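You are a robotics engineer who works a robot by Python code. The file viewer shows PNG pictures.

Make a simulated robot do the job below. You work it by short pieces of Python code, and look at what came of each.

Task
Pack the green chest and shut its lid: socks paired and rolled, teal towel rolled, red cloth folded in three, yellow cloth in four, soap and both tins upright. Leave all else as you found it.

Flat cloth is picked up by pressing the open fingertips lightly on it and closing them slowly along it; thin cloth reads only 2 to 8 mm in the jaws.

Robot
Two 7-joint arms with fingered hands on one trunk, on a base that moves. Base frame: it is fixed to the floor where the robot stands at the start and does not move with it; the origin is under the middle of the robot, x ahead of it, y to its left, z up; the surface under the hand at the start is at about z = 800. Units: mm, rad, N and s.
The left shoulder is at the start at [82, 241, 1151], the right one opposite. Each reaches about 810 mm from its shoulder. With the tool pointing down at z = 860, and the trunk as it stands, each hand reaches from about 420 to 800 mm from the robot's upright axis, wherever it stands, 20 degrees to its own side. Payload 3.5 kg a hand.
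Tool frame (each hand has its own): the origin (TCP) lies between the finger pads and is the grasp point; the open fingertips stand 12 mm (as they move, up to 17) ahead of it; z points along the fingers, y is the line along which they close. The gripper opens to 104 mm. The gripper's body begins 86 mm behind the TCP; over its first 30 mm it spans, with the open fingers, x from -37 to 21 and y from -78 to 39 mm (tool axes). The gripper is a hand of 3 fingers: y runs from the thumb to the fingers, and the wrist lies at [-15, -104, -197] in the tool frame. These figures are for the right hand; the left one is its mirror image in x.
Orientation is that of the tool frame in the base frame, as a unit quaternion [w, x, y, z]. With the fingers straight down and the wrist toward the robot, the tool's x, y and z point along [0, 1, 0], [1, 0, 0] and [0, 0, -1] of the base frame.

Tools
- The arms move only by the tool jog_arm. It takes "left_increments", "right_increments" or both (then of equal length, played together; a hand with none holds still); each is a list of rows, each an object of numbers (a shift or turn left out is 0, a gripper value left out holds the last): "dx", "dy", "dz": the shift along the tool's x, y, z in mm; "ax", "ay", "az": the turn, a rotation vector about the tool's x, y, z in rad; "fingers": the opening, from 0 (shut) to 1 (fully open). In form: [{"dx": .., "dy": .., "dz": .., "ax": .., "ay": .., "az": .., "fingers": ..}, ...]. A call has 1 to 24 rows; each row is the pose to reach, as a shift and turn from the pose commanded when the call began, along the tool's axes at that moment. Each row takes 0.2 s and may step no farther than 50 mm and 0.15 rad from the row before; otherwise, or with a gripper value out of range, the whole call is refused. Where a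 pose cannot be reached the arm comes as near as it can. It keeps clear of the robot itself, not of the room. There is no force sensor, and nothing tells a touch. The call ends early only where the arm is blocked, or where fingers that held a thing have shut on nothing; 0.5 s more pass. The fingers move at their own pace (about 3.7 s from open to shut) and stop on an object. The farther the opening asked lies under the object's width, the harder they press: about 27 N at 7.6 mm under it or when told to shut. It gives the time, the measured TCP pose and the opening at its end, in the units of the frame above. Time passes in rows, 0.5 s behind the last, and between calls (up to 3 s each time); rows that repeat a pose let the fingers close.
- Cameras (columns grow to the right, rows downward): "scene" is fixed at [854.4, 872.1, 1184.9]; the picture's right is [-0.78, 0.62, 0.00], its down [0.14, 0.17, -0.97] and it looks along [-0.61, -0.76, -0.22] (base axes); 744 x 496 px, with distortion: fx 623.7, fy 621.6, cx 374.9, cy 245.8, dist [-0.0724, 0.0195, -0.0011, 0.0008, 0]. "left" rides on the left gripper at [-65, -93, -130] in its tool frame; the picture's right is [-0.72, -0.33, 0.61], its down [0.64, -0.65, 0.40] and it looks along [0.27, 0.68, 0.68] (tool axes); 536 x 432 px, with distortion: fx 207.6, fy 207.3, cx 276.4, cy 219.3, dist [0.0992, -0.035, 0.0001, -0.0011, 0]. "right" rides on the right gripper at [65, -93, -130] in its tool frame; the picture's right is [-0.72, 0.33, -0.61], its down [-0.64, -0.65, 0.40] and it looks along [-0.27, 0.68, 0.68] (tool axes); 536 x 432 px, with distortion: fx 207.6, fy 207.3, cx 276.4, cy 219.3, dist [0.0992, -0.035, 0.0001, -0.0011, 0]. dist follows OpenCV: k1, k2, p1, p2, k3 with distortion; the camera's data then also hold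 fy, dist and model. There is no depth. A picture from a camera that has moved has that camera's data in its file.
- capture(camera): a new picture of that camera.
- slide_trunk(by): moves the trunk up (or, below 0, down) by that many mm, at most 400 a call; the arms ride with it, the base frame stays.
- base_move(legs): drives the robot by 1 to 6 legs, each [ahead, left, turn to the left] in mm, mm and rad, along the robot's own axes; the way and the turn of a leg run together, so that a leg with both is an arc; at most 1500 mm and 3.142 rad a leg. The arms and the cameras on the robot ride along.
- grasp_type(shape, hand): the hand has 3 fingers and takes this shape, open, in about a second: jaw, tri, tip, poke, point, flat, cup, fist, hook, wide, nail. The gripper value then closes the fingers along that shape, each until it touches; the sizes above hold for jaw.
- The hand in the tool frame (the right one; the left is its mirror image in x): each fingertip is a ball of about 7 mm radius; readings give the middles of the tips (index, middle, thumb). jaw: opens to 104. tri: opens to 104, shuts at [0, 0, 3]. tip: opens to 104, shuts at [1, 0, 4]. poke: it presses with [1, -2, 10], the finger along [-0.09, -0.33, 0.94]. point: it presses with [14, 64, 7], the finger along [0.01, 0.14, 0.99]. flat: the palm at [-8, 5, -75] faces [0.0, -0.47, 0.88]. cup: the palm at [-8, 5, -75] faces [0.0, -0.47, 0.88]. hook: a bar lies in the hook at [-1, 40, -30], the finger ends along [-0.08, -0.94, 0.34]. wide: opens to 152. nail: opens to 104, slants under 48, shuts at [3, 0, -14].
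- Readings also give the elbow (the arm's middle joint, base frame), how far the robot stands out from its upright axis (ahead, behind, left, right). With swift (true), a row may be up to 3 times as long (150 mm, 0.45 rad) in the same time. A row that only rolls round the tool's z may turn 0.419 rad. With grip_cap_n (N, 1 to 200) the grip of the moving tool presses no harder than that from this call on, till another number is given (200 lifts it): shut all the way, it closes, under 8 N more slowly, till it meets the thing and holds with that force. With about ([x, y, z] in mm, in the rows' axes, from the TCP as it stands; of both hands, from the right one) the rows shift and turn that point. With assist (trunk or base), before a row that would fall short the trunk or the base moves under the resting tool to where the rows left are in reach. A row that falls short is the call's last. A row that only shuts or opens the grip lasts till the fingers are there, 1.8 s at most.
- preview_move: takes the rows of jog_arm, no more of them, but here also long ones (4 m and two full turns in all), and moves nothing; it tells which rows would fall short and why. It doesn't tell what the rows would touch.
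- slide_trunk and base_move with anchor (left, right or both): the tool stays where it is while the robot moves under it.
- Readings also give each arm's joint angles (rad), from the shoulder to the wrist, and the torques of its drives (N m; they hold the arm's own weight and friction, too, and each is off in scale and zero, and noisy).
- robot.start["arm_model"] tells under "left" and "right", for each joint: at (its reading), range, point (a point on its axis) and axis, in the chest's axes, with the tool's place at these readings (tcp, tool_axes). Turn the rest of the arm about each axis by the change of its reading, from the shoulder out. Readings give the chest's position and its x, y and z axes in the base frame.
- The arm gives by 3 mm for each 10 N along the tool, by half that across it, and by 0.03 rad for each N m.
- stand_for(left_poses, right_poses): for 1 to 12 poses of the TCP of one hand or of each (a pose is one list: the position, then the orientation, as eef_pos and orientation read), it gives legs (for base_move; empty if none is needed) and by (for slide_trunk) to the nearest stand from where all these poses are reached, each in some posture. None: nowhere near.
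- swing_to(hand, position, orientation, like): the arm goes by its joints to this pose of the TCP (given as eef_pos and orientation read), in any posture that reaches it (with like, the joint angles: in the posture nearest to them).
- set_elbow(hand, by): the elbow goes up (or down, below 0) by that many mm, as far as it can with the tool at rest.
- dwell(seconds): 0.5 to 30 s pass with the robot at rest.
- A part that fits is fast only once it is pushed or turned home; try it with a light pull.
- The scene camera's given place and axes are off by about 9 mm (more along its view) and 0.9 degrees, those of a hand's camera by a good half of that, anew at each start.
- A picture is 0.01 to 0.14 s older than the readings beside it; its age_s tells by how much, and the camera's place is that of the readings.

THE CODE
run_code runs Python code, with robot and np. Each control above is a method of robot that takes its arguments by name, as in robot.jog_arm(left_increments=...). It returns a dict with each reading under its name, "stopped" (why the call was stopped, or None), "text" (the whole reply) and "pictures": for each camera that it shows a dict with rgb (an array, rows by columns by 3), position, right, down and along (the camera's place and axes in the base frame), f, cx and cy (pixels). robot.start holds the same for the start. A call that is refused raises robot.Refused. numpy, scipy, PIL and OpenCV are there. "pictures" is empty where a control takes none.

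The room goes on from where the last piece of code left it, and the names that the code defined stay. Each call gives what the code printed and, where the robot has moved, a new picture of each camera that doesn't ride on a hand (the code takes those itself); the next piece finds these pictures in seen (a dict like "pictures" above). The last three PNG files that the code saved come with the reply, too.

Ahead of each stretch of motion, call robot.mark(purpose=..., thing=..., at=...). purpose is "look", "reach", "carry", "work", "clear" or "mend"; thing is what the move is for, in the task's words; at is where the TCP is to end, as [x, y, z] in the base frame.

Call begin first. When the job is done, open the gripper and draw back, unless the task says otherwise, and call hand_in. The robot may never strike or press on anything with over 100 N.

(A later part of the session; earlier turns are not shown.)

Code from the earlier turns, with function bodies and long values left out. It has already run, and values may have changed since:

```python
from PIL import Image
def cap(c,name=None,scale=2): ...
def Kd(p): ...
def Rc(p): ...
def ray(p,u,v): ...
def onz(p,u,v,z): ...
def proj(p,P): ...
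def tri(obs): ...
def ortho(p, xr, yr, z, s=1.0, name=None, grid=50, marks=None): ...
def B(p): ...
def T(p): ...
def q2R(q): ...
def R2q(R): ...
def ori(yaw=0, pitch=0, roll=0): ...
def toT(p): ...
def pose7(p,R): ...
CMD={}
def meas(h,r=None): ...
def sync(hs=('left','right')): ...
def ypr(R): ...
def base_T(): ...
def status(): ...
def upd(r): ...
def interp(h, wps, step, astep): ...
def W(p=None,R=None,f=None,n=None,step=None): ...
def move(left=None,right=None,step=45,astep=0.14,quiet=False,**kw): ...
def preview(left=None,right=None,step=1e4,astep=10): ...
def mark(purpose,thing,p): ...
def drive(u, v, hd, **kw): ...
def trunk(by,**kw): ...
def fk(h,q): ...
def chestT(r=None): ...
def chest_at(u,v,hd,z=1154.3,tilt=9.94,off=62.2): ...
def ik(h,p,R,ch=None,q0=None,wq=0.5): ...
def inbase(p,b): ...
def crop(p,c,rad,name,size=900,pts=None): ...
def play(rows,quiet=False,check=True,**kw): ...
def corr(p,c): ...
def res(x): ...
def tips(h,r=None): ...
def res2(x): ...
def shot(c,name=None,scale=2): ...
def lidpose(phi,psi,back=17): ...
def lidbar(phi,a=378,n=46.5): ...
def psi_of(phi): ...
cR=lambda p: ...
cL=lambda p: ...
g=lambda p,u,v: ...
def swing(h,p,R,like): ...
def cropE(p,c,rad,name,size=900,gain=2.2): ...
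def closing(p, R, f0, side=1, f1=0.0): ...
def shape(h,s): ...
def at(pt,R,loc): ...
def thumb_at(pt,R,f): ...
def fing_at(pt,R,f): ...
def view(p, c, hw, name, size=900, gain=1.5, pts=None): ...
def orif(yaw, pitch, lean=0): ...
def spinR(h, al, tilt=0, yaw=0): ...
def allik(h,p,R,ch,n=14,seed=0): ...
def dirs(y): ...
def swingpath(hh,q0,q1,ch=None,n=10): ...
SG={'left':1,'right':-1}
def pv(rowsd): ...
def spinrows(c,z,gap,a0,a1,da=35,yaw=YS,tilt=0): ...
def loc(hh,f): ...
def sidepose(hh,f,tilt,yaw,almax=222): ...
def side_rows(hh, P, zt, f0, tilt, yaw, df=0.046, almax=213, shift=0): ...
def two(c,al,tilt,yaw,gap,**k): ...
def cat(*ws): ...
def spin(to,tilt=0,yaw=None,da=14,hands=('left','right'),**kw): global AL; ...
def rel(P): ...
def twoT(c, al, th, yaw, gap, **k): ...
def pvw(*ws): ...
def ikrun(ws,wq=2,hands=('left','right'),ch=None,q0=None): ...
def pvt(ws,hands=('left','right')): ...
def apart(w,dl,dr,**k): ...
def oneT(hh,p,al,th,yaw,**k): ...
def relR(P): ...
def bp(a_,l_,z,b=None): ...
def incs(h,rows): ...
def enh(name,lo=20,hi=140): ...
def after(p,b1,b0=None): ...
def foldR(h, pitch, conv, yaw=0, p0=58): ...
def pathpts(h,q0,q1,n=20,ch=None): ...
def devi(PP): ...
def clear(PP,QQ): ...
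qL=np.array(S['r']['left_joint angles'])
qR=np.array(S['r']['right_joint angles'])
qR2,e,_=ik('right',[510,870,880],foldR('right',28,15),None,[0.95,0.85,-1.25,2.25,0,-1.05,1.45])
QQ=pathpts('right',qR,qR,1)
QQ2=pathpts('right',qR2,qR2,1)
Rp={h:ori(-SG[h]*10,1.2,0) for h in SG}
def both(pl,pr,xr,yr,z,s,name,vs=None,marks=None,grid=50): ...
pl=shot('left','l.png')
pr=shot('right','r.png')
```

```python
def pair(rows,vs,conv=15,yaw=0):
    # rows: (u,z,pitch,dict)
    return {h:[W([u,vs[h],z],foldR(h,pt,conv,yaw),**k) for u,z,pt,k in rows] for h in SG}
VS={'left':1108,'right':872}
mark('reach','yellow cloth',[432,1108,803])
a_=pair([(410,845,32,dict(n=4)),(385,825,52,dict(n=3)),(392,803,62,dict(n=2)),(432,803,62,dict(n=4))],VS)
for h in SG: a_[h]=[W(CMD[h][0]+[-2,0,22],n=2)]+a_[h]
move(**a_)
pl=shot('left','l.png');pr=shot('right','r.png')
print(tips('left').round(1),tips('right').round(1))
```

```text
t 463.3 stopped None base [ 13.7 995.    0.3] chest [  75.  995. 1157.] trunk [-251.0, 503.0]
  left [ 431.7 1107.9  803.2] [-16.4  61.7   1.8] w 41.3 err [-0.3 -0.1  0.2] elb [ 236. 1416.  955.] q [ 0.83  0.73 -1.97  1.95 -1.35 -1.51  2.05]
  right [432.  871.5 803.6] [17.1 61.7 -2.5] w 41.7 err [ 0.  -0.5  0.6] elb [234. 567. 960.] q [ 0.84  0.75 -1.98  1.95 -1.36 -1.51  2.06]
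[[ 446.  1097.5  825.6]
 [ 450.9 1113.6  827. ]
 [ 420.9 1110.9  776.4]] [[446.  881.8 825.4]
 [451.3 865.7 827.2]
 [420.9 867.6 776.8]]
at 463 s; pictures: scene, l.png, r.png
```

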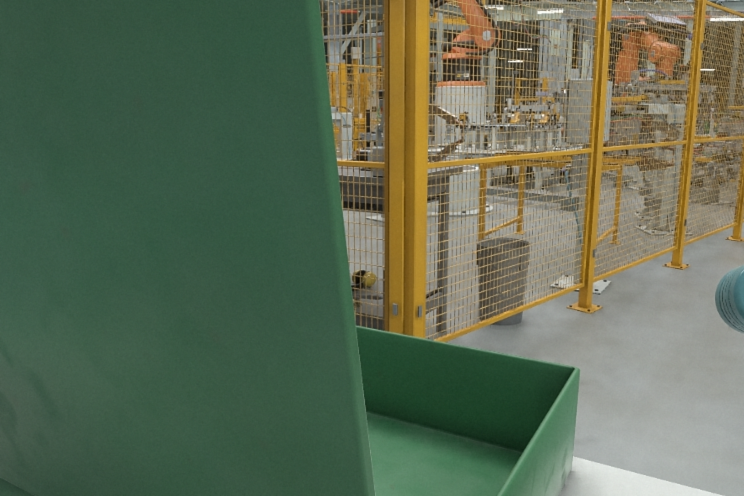

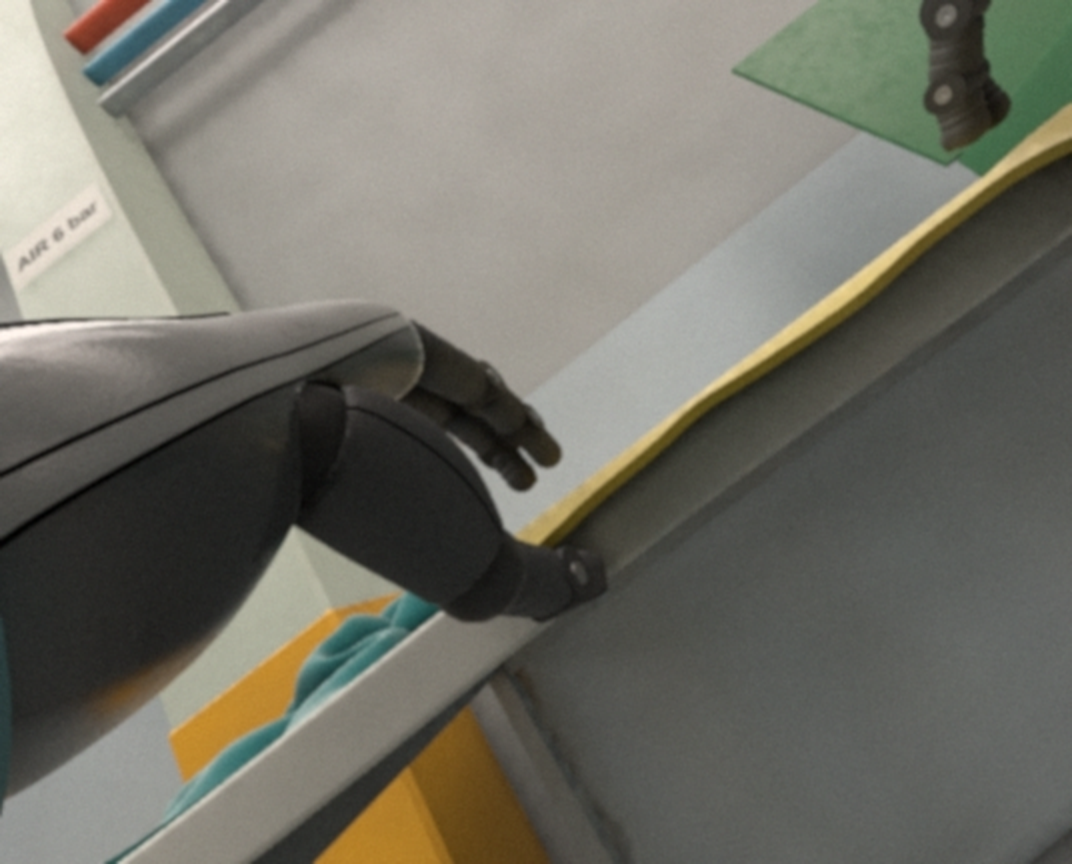

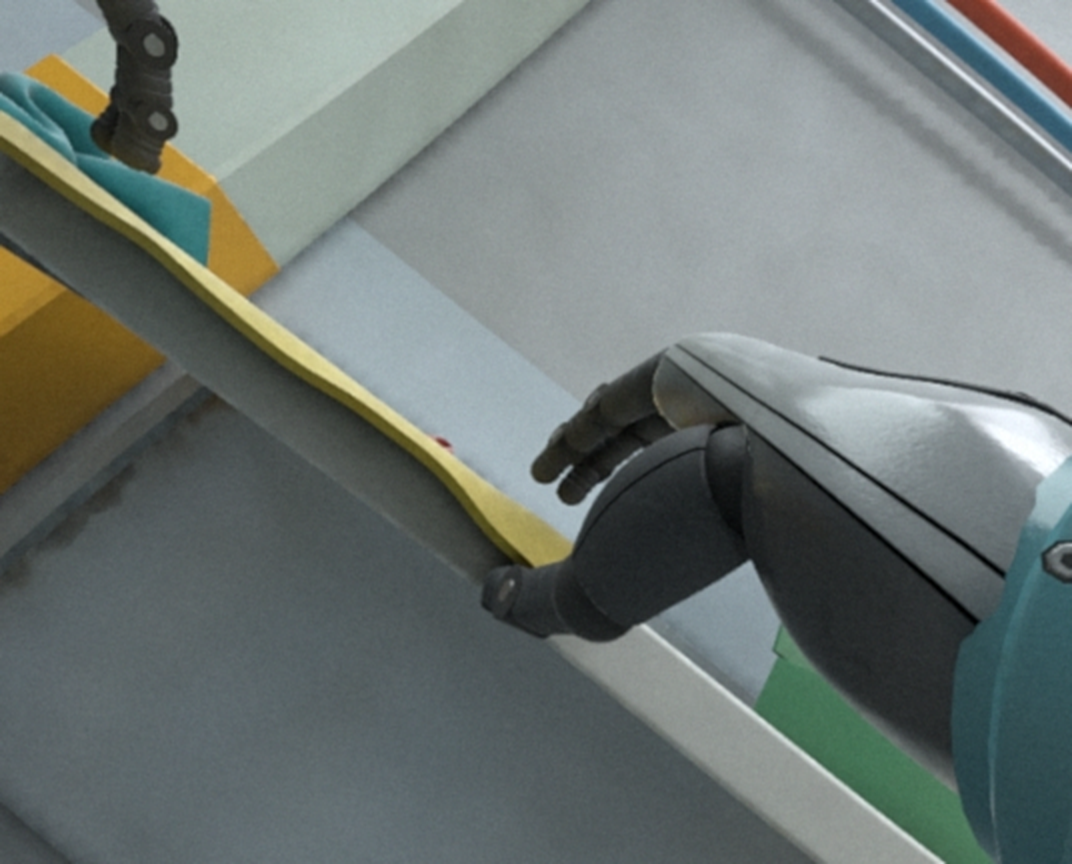

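```python
mark('reach','yellow cloth',[424.5,1108,806])
move(**pair([(424.5,806,62,dict(f=0.0,n=9)),(424.5,806,62,dict(f=0.0,n=2))],VS),grip_cap_n=10)
pl=shot('left','l.png');pr=shot('right','r.png')
print(tips('left').round(1),tips('right').round(1))
```

```text
t 467.6 stopped None base [ 13.7 995.    0.3] chest [  75.  995. 1157.] trunk [-251.0, 503.0]
  left [ 424.5 1107.8  807. ] [-16.8  61.8   2.1] w 0.0 err [ 0.  -0.2  1. ] elb [ 233. 1418.  955.] q [ 0.82  0.73 -1.97  1.97 -1.37 -1.52  2.02]
  right [425.  871.9 806.3] [17.1 61.7 -2.5] w 0.0 err [ 0.5 -0.1  0.3] elb [231. 566. 960.] q [ 0.83  0.76 -1.98  1.98 -1.37 -1.52  2.04]
[[ 427.3 1100.8  808.9]
 [ 432.9 1117.3  808.5]
 [ 423.3 1107.8  795.9]] [[429.9 881.4 809.3]
 [433.4 863.6 808.7]
 [425.  872.8 797.3]]
at 468 s; pictures: scene, l.png, r.png
```

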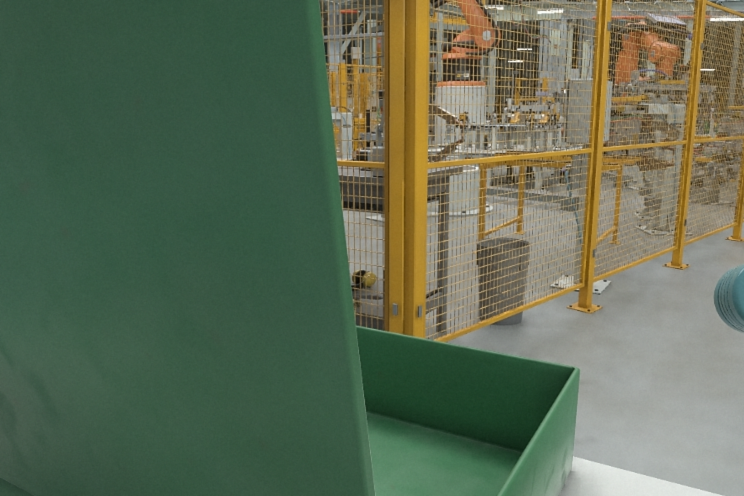

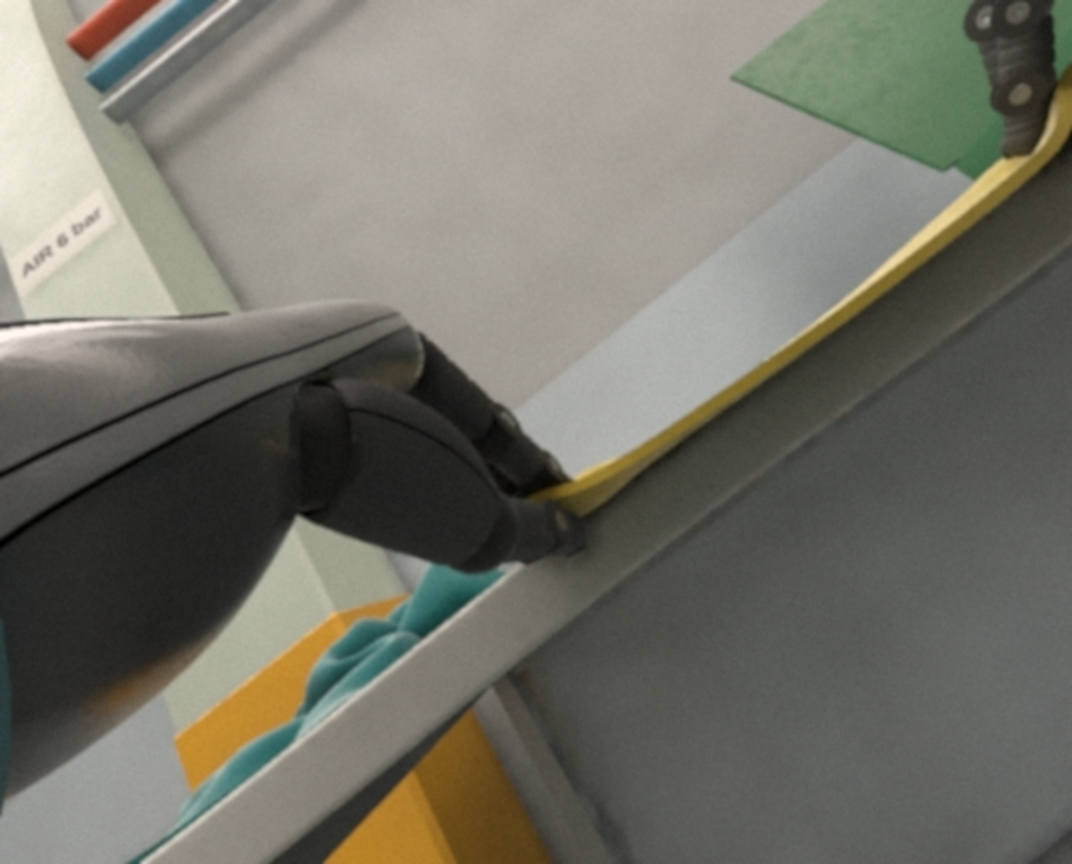

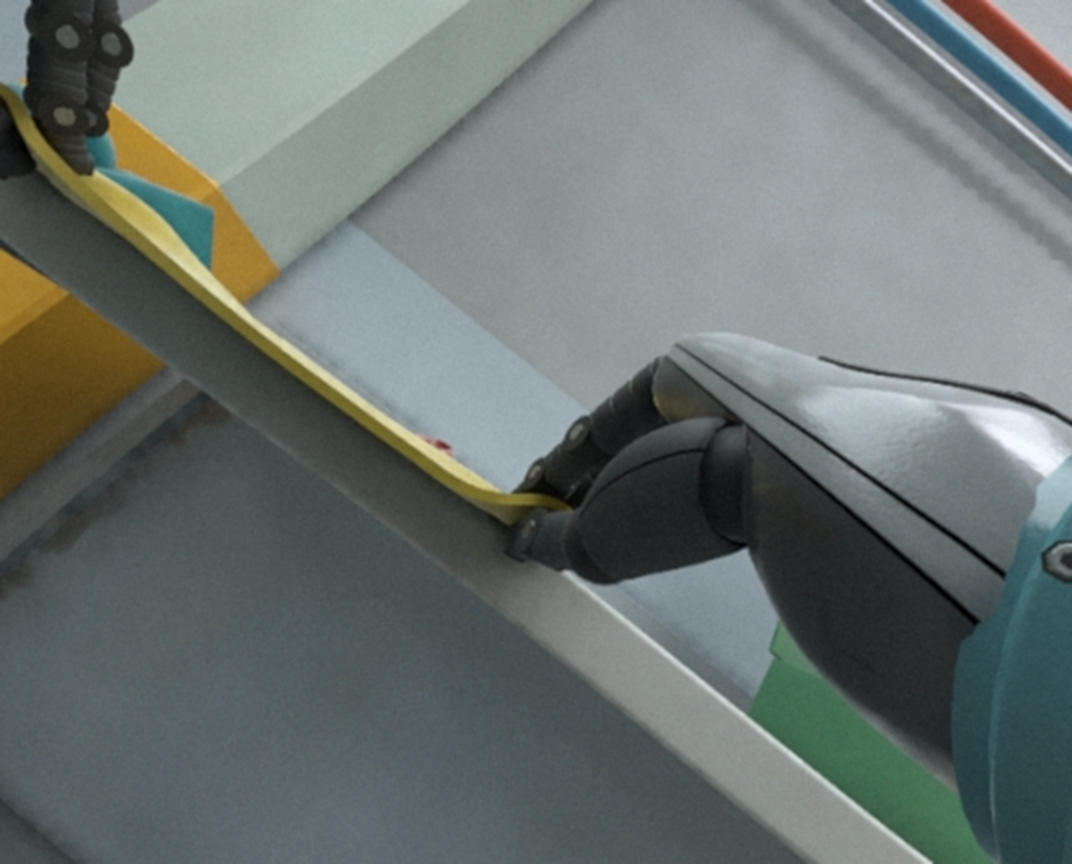

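```python
mark('work','yellow cloth',[655,1108,858])
a_=pair([(428,822,58,dict(n=2)),(450,858,45,dict(n=3)),(492,900,26,dict(n=3)),(553,918,8,dict(n=3)),(612,898,-5,dict(n=3)),(655,858,-13,dict(n=3))],VS)
move(**a_)
pl=shot('left','l.png');pr=shot('right','r.png')
both(pl,pr,(480,780),(800,1180),805,1.8,'a.png')
```

```text
t 471.5 stopped None base [ 13.7 995.    0.3] chest [  75.  995. 1157.] trunk [-251.0, 503.0]
  left [ 654.4 1107.   858.5] [ -8.4 -11.8 -14.6] w 0.0 err [-0.6 -1.   0.5] elb [ 375. 1340. 1106.] q [ 1.58  0.45 -1.59  1.16  1.39 -0.93  0.71]
  right [654.7 872.2 858.6] [  8.2 -12.   14.5] w 0.0 err [-0.3  0.2  0.6] elb [ 373.  645. 1111.] q [ 1.6   0.47 -1.63  1.16  1.43 -0.92  0.7 ]
at 472 s; pictures: scene, l.png, r.png, a.png
```

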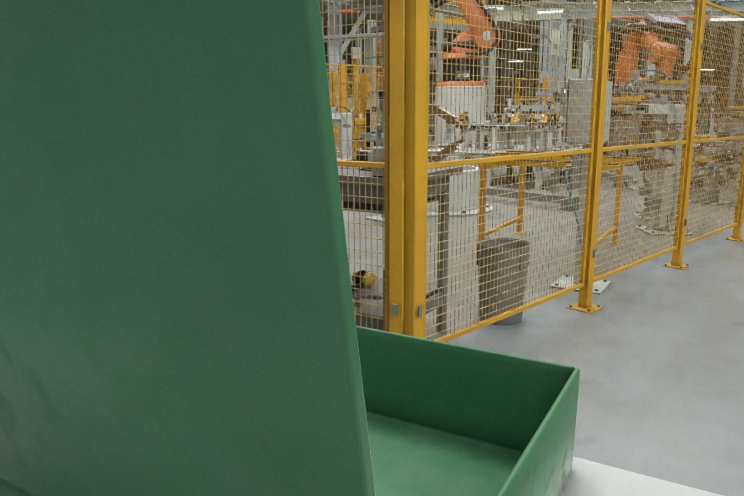

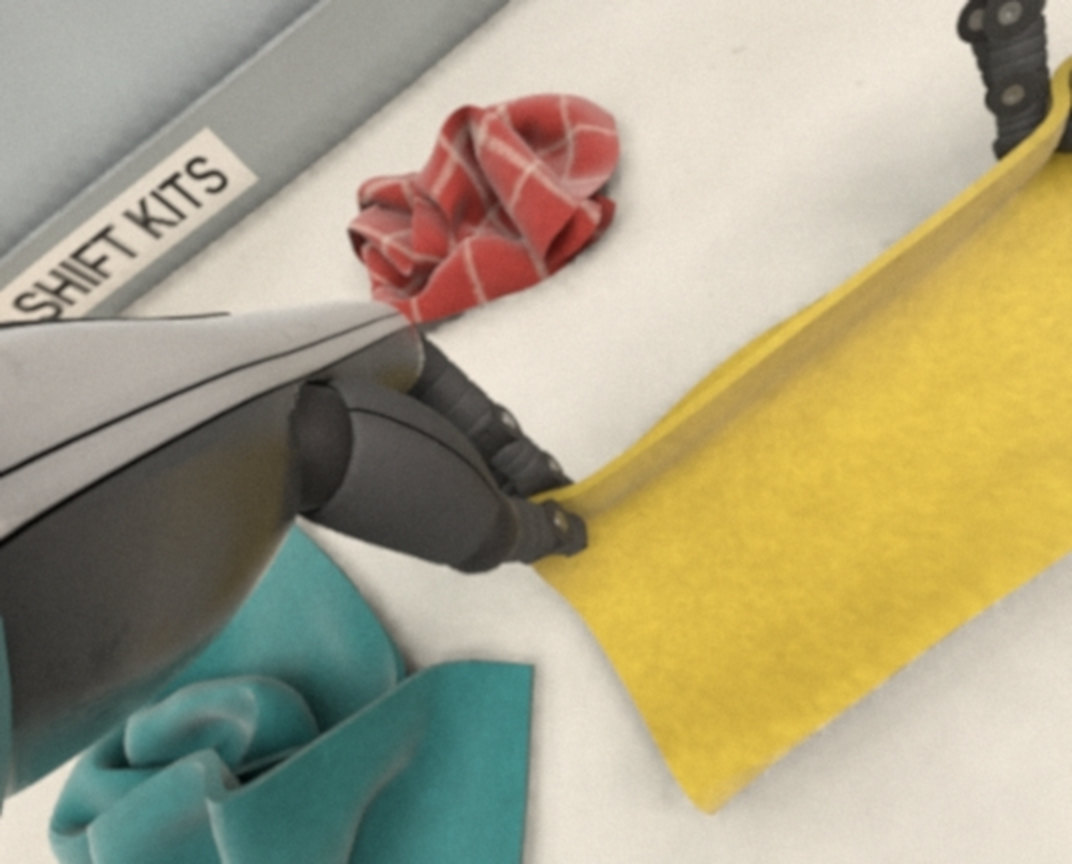

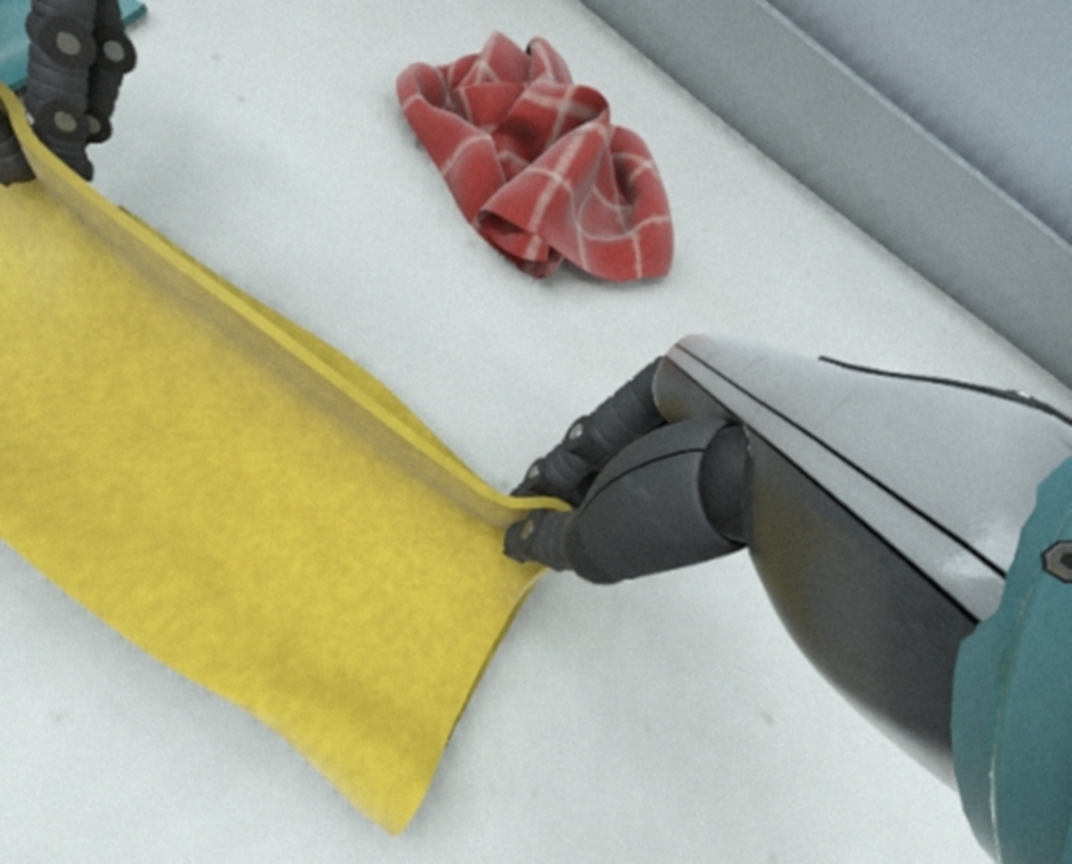

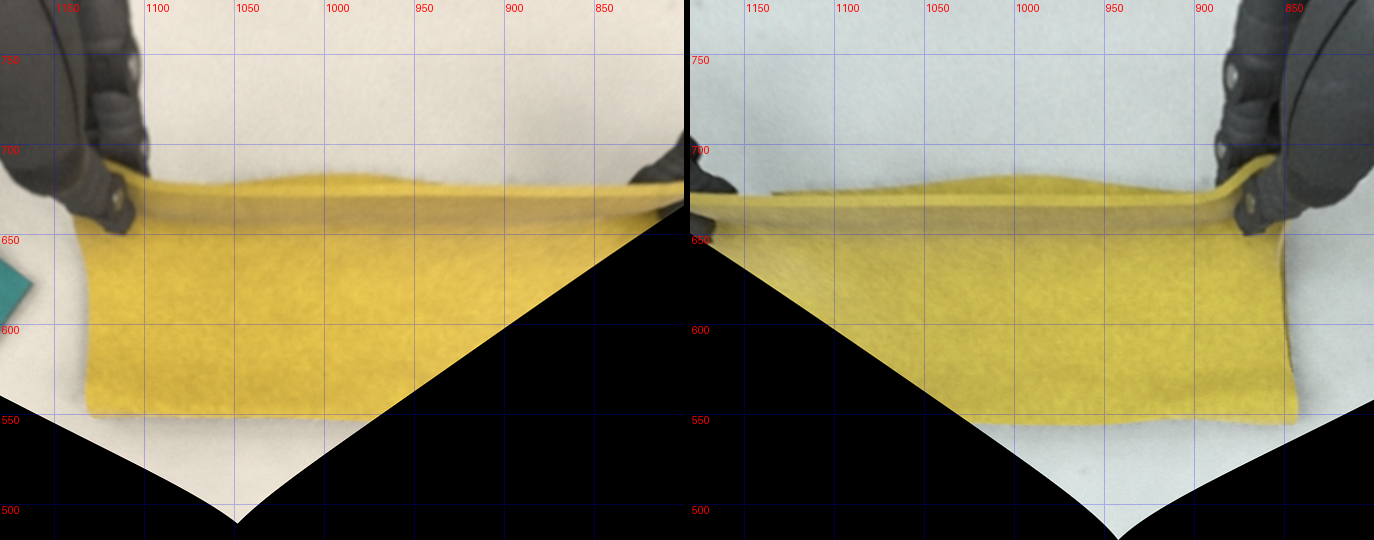

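```python
mark('work','yellow cloth',[657,1109,824])
VS={'left':1109,'right':873}
move(**pair([(655,840,-17,dict(n=3)),(657,824,-21,dict(n=3))],VS))
pl=shot('left','l.png');pr=shot('right','r.png')
both(pl,pr,(480,780),(800,1180),805,1.8,'a.png')
print(tips('left').round(1),tips('right').round(1))
```

```text
t 473.4 stopped None base [ 13.7 995.1   0.3] chest [  75.  995. 1157.] trunk [-251.0, 503.0]
  left [ 656.  1108.3  824.1] [ -8.7 -19.9 -16. ] w 0.0 err [-1.  -0.7  0.1] elb [ 383. 1299. 1087.] q [ 1.51  0.3  -1.54  0.84  1.53 -1.02  0.49]
  right [656.5 873.1 824.4] [  8.2 -19.8  15.3] w 0.0 err [-0.5  0.1  0.4] elb [ 383.  686. 1091.] q [ 1.53  0.32 -1.58  0.85  1.56 -1.01  0.49]
[[ 656.9 1102.   821.2]
 [ 658.6 1117.8  816. ]
 [ 644.  1108.9  824.2]] [[658.3 882.3 820.2]
 [659.4 863.6 817.2]
 [647.5 874.1 823.2]]
at 473 s; pictures: scene, l.png, r.png, a.png
```

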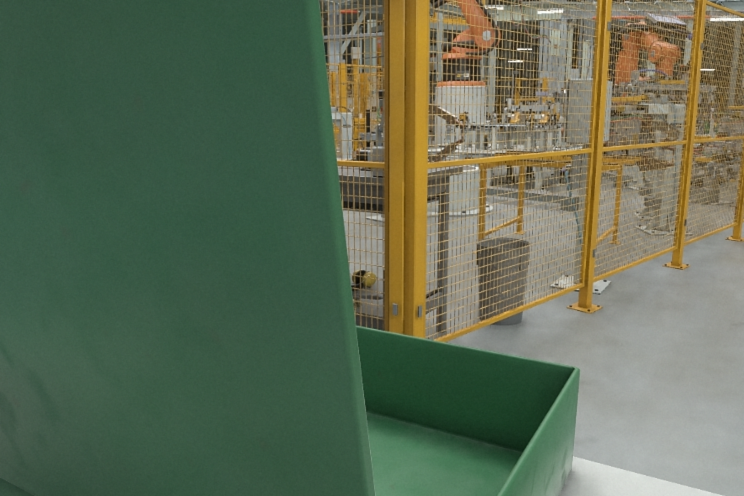

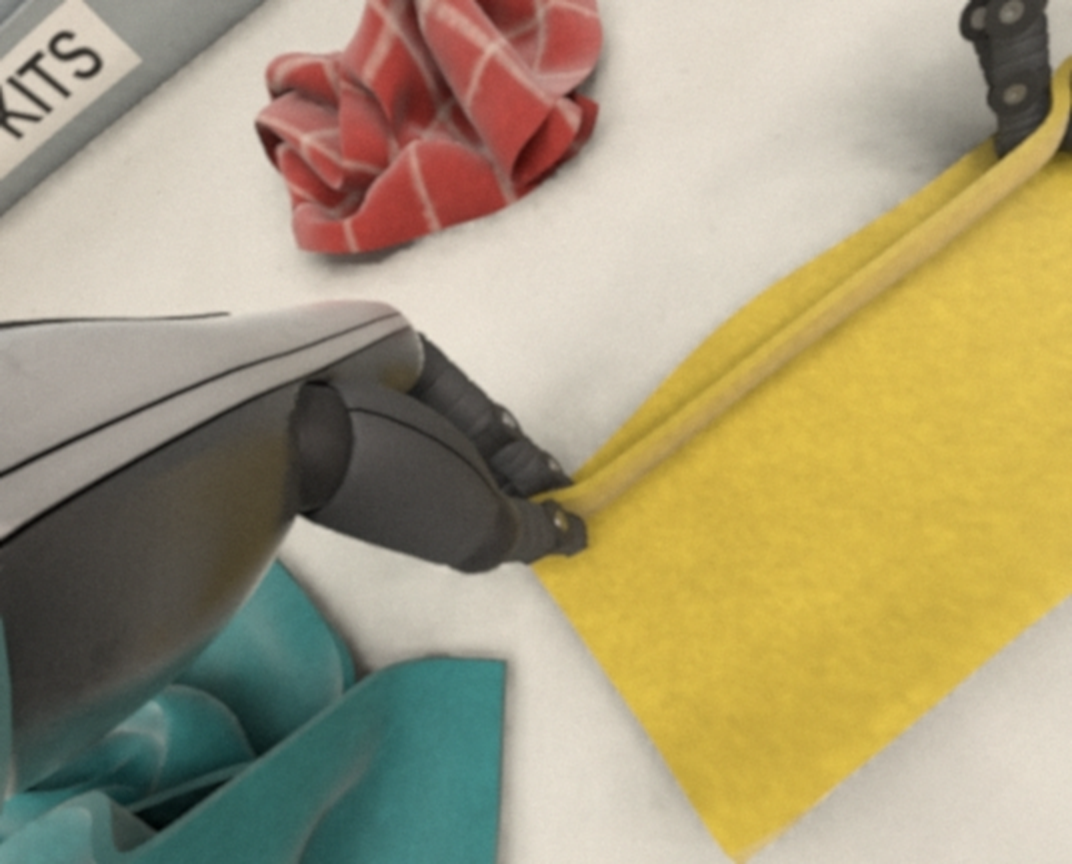

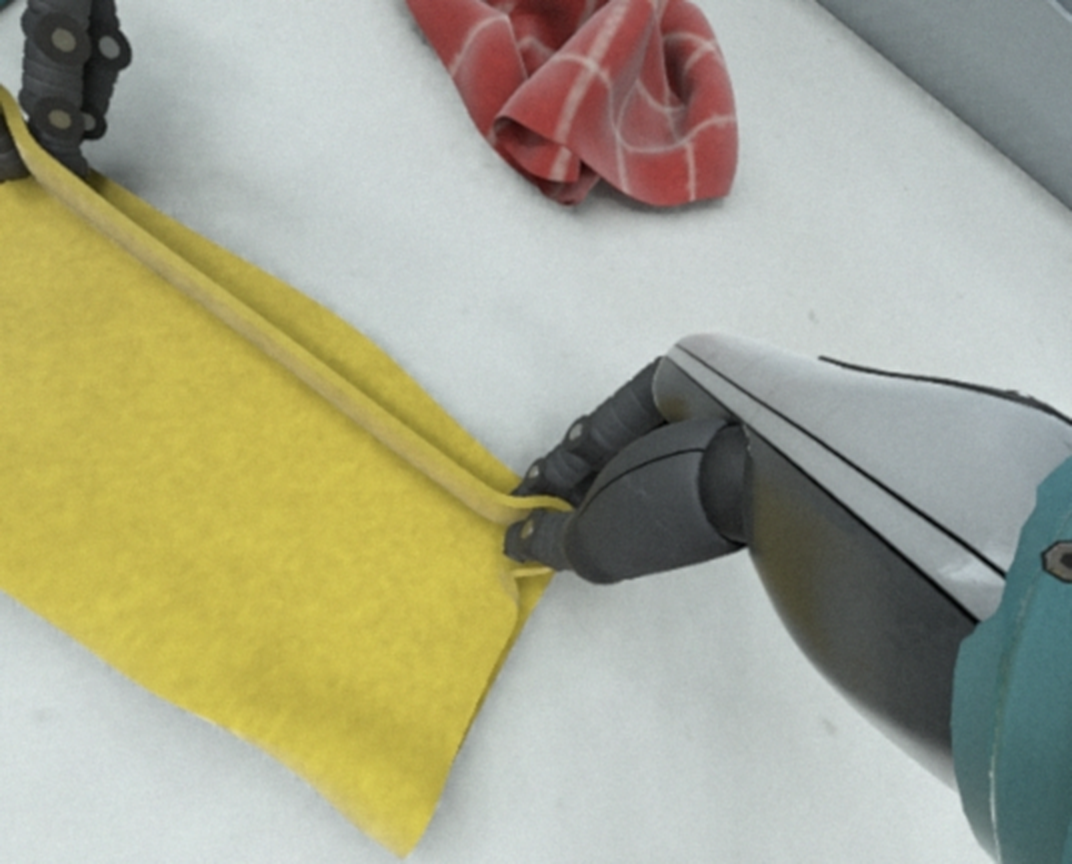

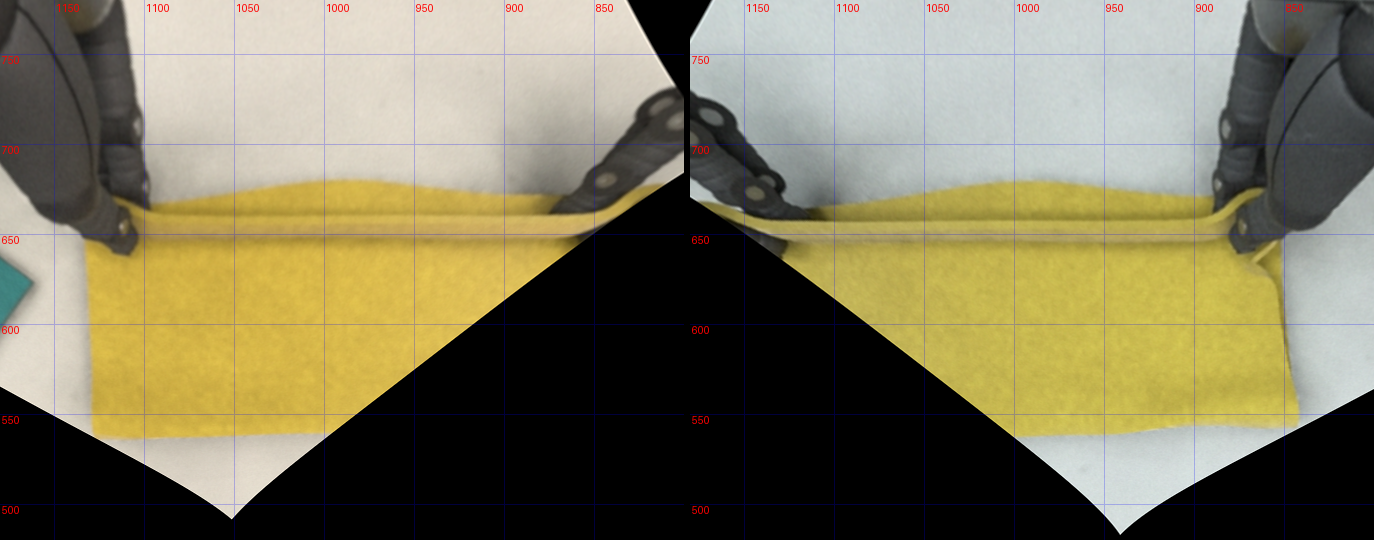

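```python
mark('clear','yellow cloth',[640,1109,910])
a_=pair([(664,826,-14,dict(f=0.15,n=3)),(680,827,-6,dict(f=0.33,n=3)),(688,850,0,dict(n=2)),(640,915,5,dict(n=3))],VS)
move(**a_)
pl=shot('left','l.png');pr=shot('right','r.png')
both(pl,pr,(480,780),(800,1180),807,1.8,'a.png')
```

```text
t 476.2 stopped None base [ 13.8 995.1   0.3] chest [  75.  995. 1158.] trunk [-251.0, 503.0]
  left [ 639.4 1108.9  915.5] [ -7.9   6.  -11.9] w 32.8 err [-0.6 -0.1  0.5] elb [ 350. 1396. 1124.] q [ 1.63  0.65 -1.61  1.64  0.92 -0.88  1.14]
  right [640.  872.2 916.2] [ 7.7  5.9 11.8] w 34.3 err [-0.  -0.8  1.2] elb [ 347.  588. 1134.] q [ 1.67  0.68 -1.67  1.65  0.94 -0.84  1.16]
at 476 s; pictures: scene, l.png, r.png, a.png
```

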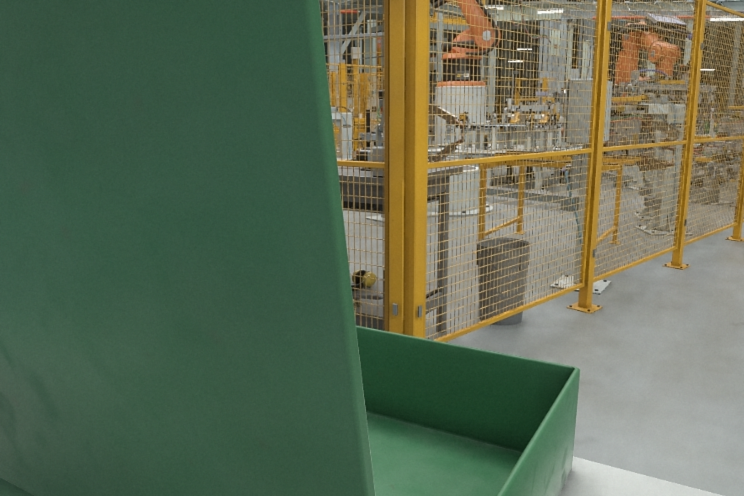

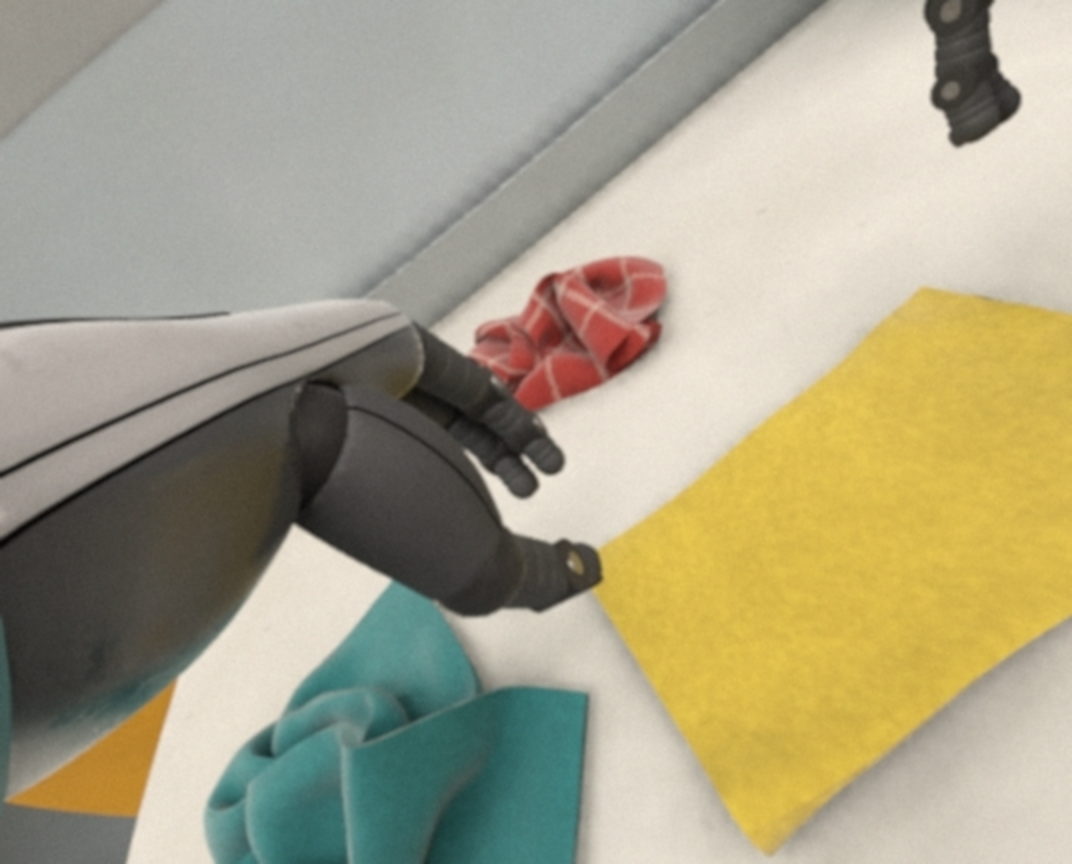

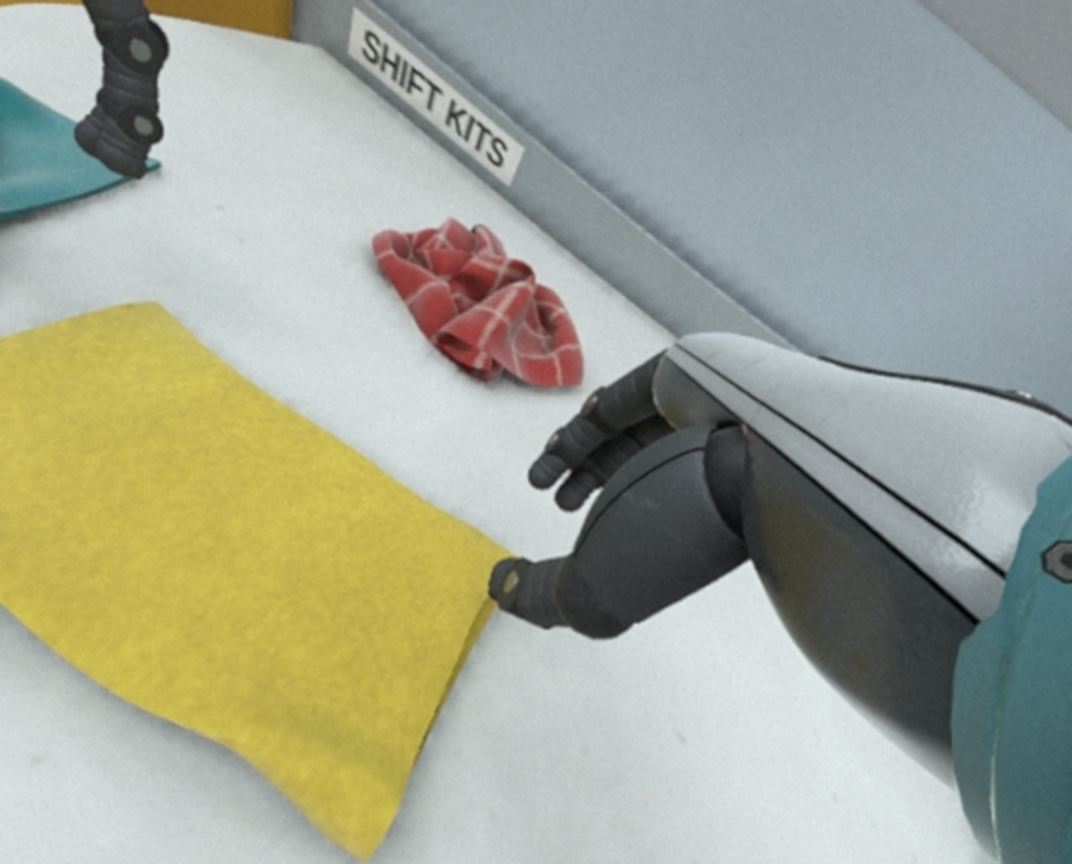

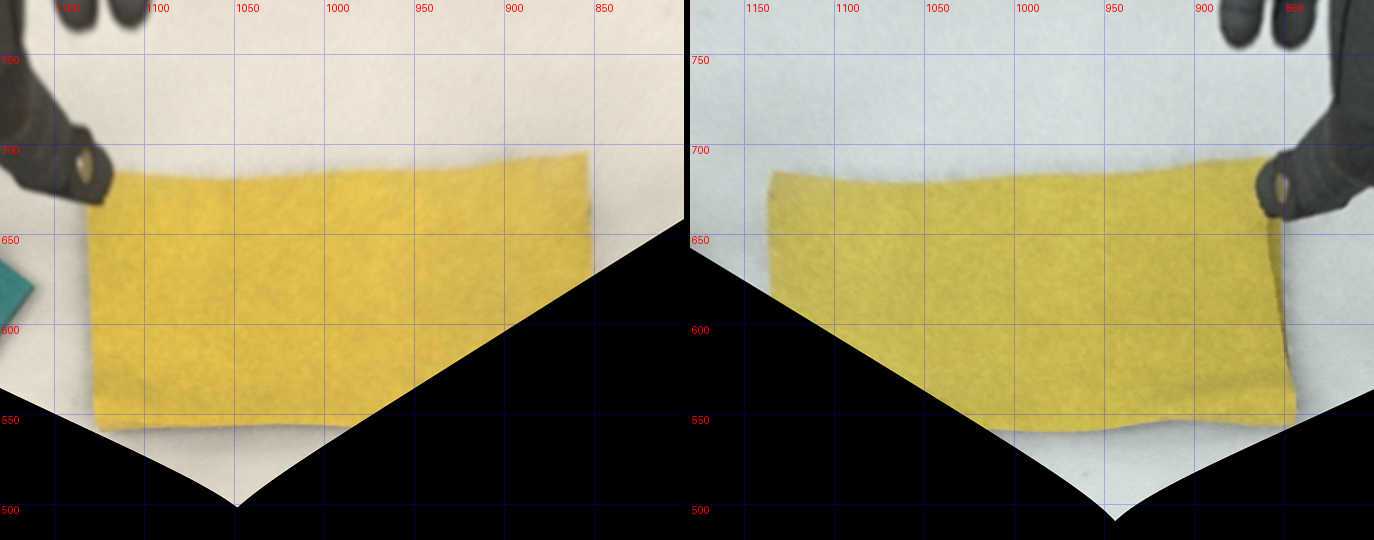

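```python
mark('reach','yellow cloth',[616,990,819])
move(left=[W([620,1010,870],ori(28,2,0),f=0.85,n=5),W([616,990,830],ori(35,1,0),f=0.95,n=3),W([616,990,818.3],n=3),W(n=1)],
     right=[W([540,830,915],ori(5,20,5),f=0.45,n=5),W([430,815,890],ori(5,42,0),n=7)])
print(tips('left').round(1))
pl=shot('left','l.png')
```

```text
PREVIEW (N=12,k=1): right hand would fall short: row 10, 11, 12 (row 10: joint 4 at its end (1 is at the shoulder); short by 5.0 mm and 0.017 rad; the last pose is in reach with the trunk moved by 50.0 mm; with assist the robot looks for a place from which the rows are in reach)
left fingertips at the last pose, as now bent (base frame): [[263.0, 1156.0, 815.0], [249.0, 1166.0, 815.0], [229.0, 1119.0, 815.0]]
right fingertips at the last pose, as now bent (base frame): [[145.0, 927.0, 903.0], [152.0, 911.0, 903.0], [114.0, 906.0, 871.0]]
Traceback (most recent call last):
  File "code197", line 2, in <module>
    move(left=[W([620,1010,870],ori(28,2,0),f=0.85,n=5),W([616,990,830],ori(35,1,0),f=0.95,n=3),W([616,990,818.3],n=3),W(n=1)],
    ~~~~^^^^^^^^^^^^^^^^^^^^^^^^^^^^^^^^^^^^^^^^^^^^^^^^^^^^^^^^^^^^^^^^^^^^^^^^^^^^^^^^^^^^^^^^^^^^^^^^^^^^^^^^^^^^^^^^^^^^^^^
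  File "code4", line 69, in move
    return play(rows,quiet,**kw)
  File "code17", line 12, in play
    print('PREVIEW (N=%d,k=%d):'%(N,k),t);raise RuntimeError('would fall short')
                                          ^^^^^^^^^^^^^^^^^^^^^^^^^^^^^^^^^^^^^^
RuntimeError: would fall short
at 476 s; pictures: scene
```

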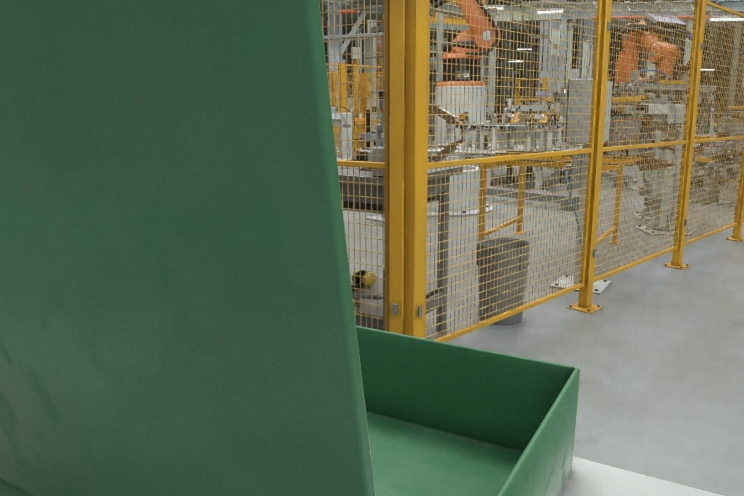

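```python
mark('reach','yellow cloth',[616,990,819])
move(left=[W([620,1010,870],ori(28,2,0),f=0.85,n=5),W([616,990,830],ori(35,1,0),f=0.95,n=3),W([616,990,818.3],n=3),W(n=1)],
     right=[W([540,820,900],ori(5,20,5),f=0.45,n=5),W([440,790,850],ori(5,42,0),n=7)])
print(tips('left').round(1))
pl=shot('left','l.png')
```

```text
t 479.1 stopped None base [ 13.8 995.1   0.3] chest [  75.  995. 1157.] trunk [-251.0, 503.0]
  left [615.1 989.7 818.8] [34.7  1.1  0.2] w 98.3 err [-0.9 -0.3  0.5] elb [ 381. 1176. 1074.] q [ 1.48 -0.1  -1.67  1.02  0.73 -1.53  1.83]
  right [440.3 790.1 850.8] [ 5.1 41.9 -0.1] w 45.2 err [0.3 0.1 0.8] elb [ 214.  501. 1039.] q [ 1.04  1.08 -1.93  2.4  -0.84 -1.42  1.87]
[[ 664.1 1017.9  816.2]
 [ 655.2 1030.5  815.6]
 [ 568.9  957.2  816.2]]
at 479 s; pictures: scene, l.png
```

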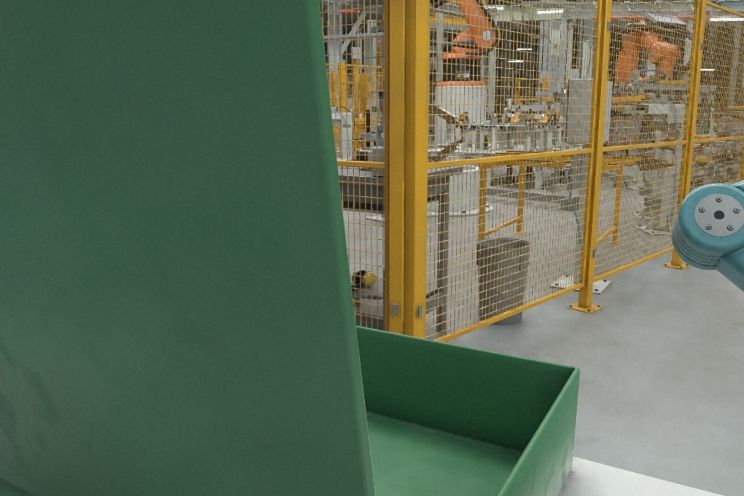

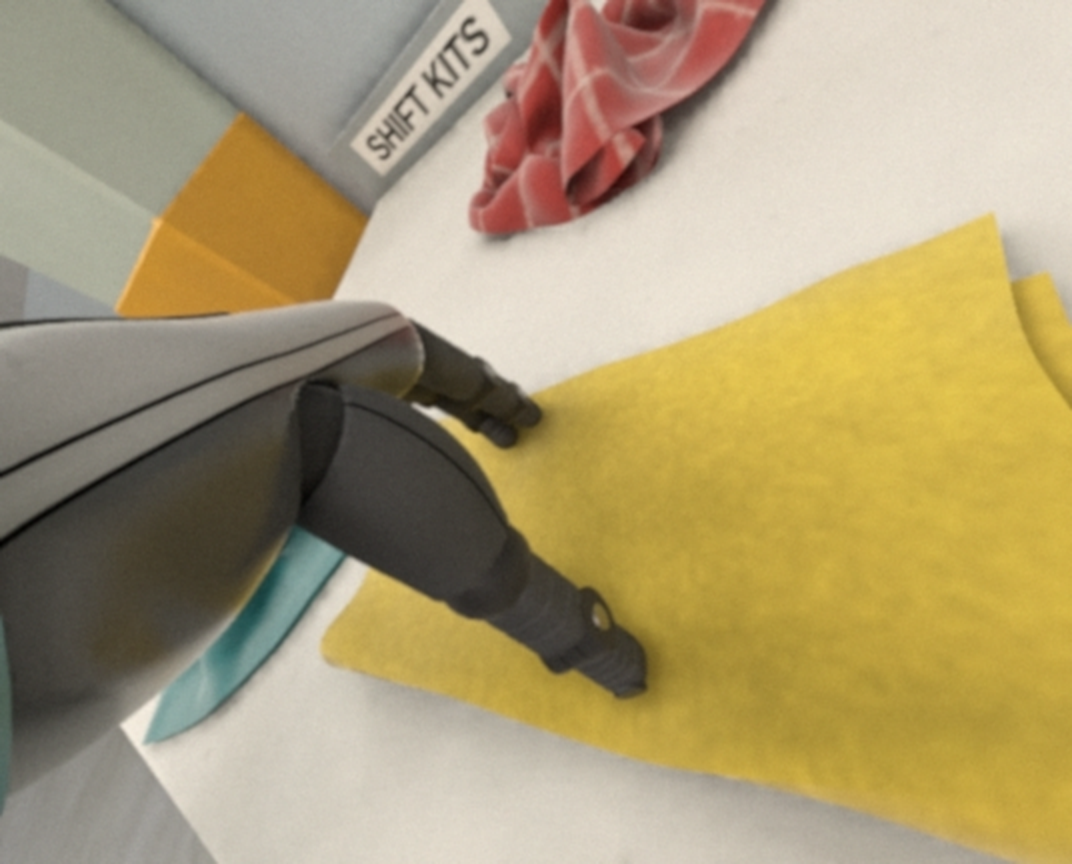

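```python
mark('work','yellow cloth',[549,905,817])
move(left=[W([616,990,816.5],n=2),W([549,905,816.5],ori(-55,1,0),n=16)])
print(tips('left').round(1))
pl=shot('left','l.png');pr=shot('right','r.png')
both(pl,pr,(380,730),(770,1070),808,2,'a.png')
```

```text
t 483.2 stopped None base [ 13.7 995.1   0.3] chest [  75.  995. 1157.] trunk [-251.0, 503.0]
  left [549.  904.9 817.4] [-54.9   1.    0.2] w 90.1 err [-0.  -0.1  0.9] elb [ 388. 1249. 1081.] q [ 1.52  0.14 -1.73  1.36  1.1  -0.72  0.45]
  right [440.2 789.9 851.1] [ 5.1 41.9 -0.1] w 45.2 err [ 0.2 -0.1  1.1] elb [ 214.  500. 1040.] q [ 1.04  1.08 -1.93  2.4  -0.84 -1.42  1.87]
[[577.  854.5 815.3]
 [590.4 866.  814.5]
 [517.7 948.4 814.4]]
at 484 s; pictures: scene, l.png, r.png, a.png
```

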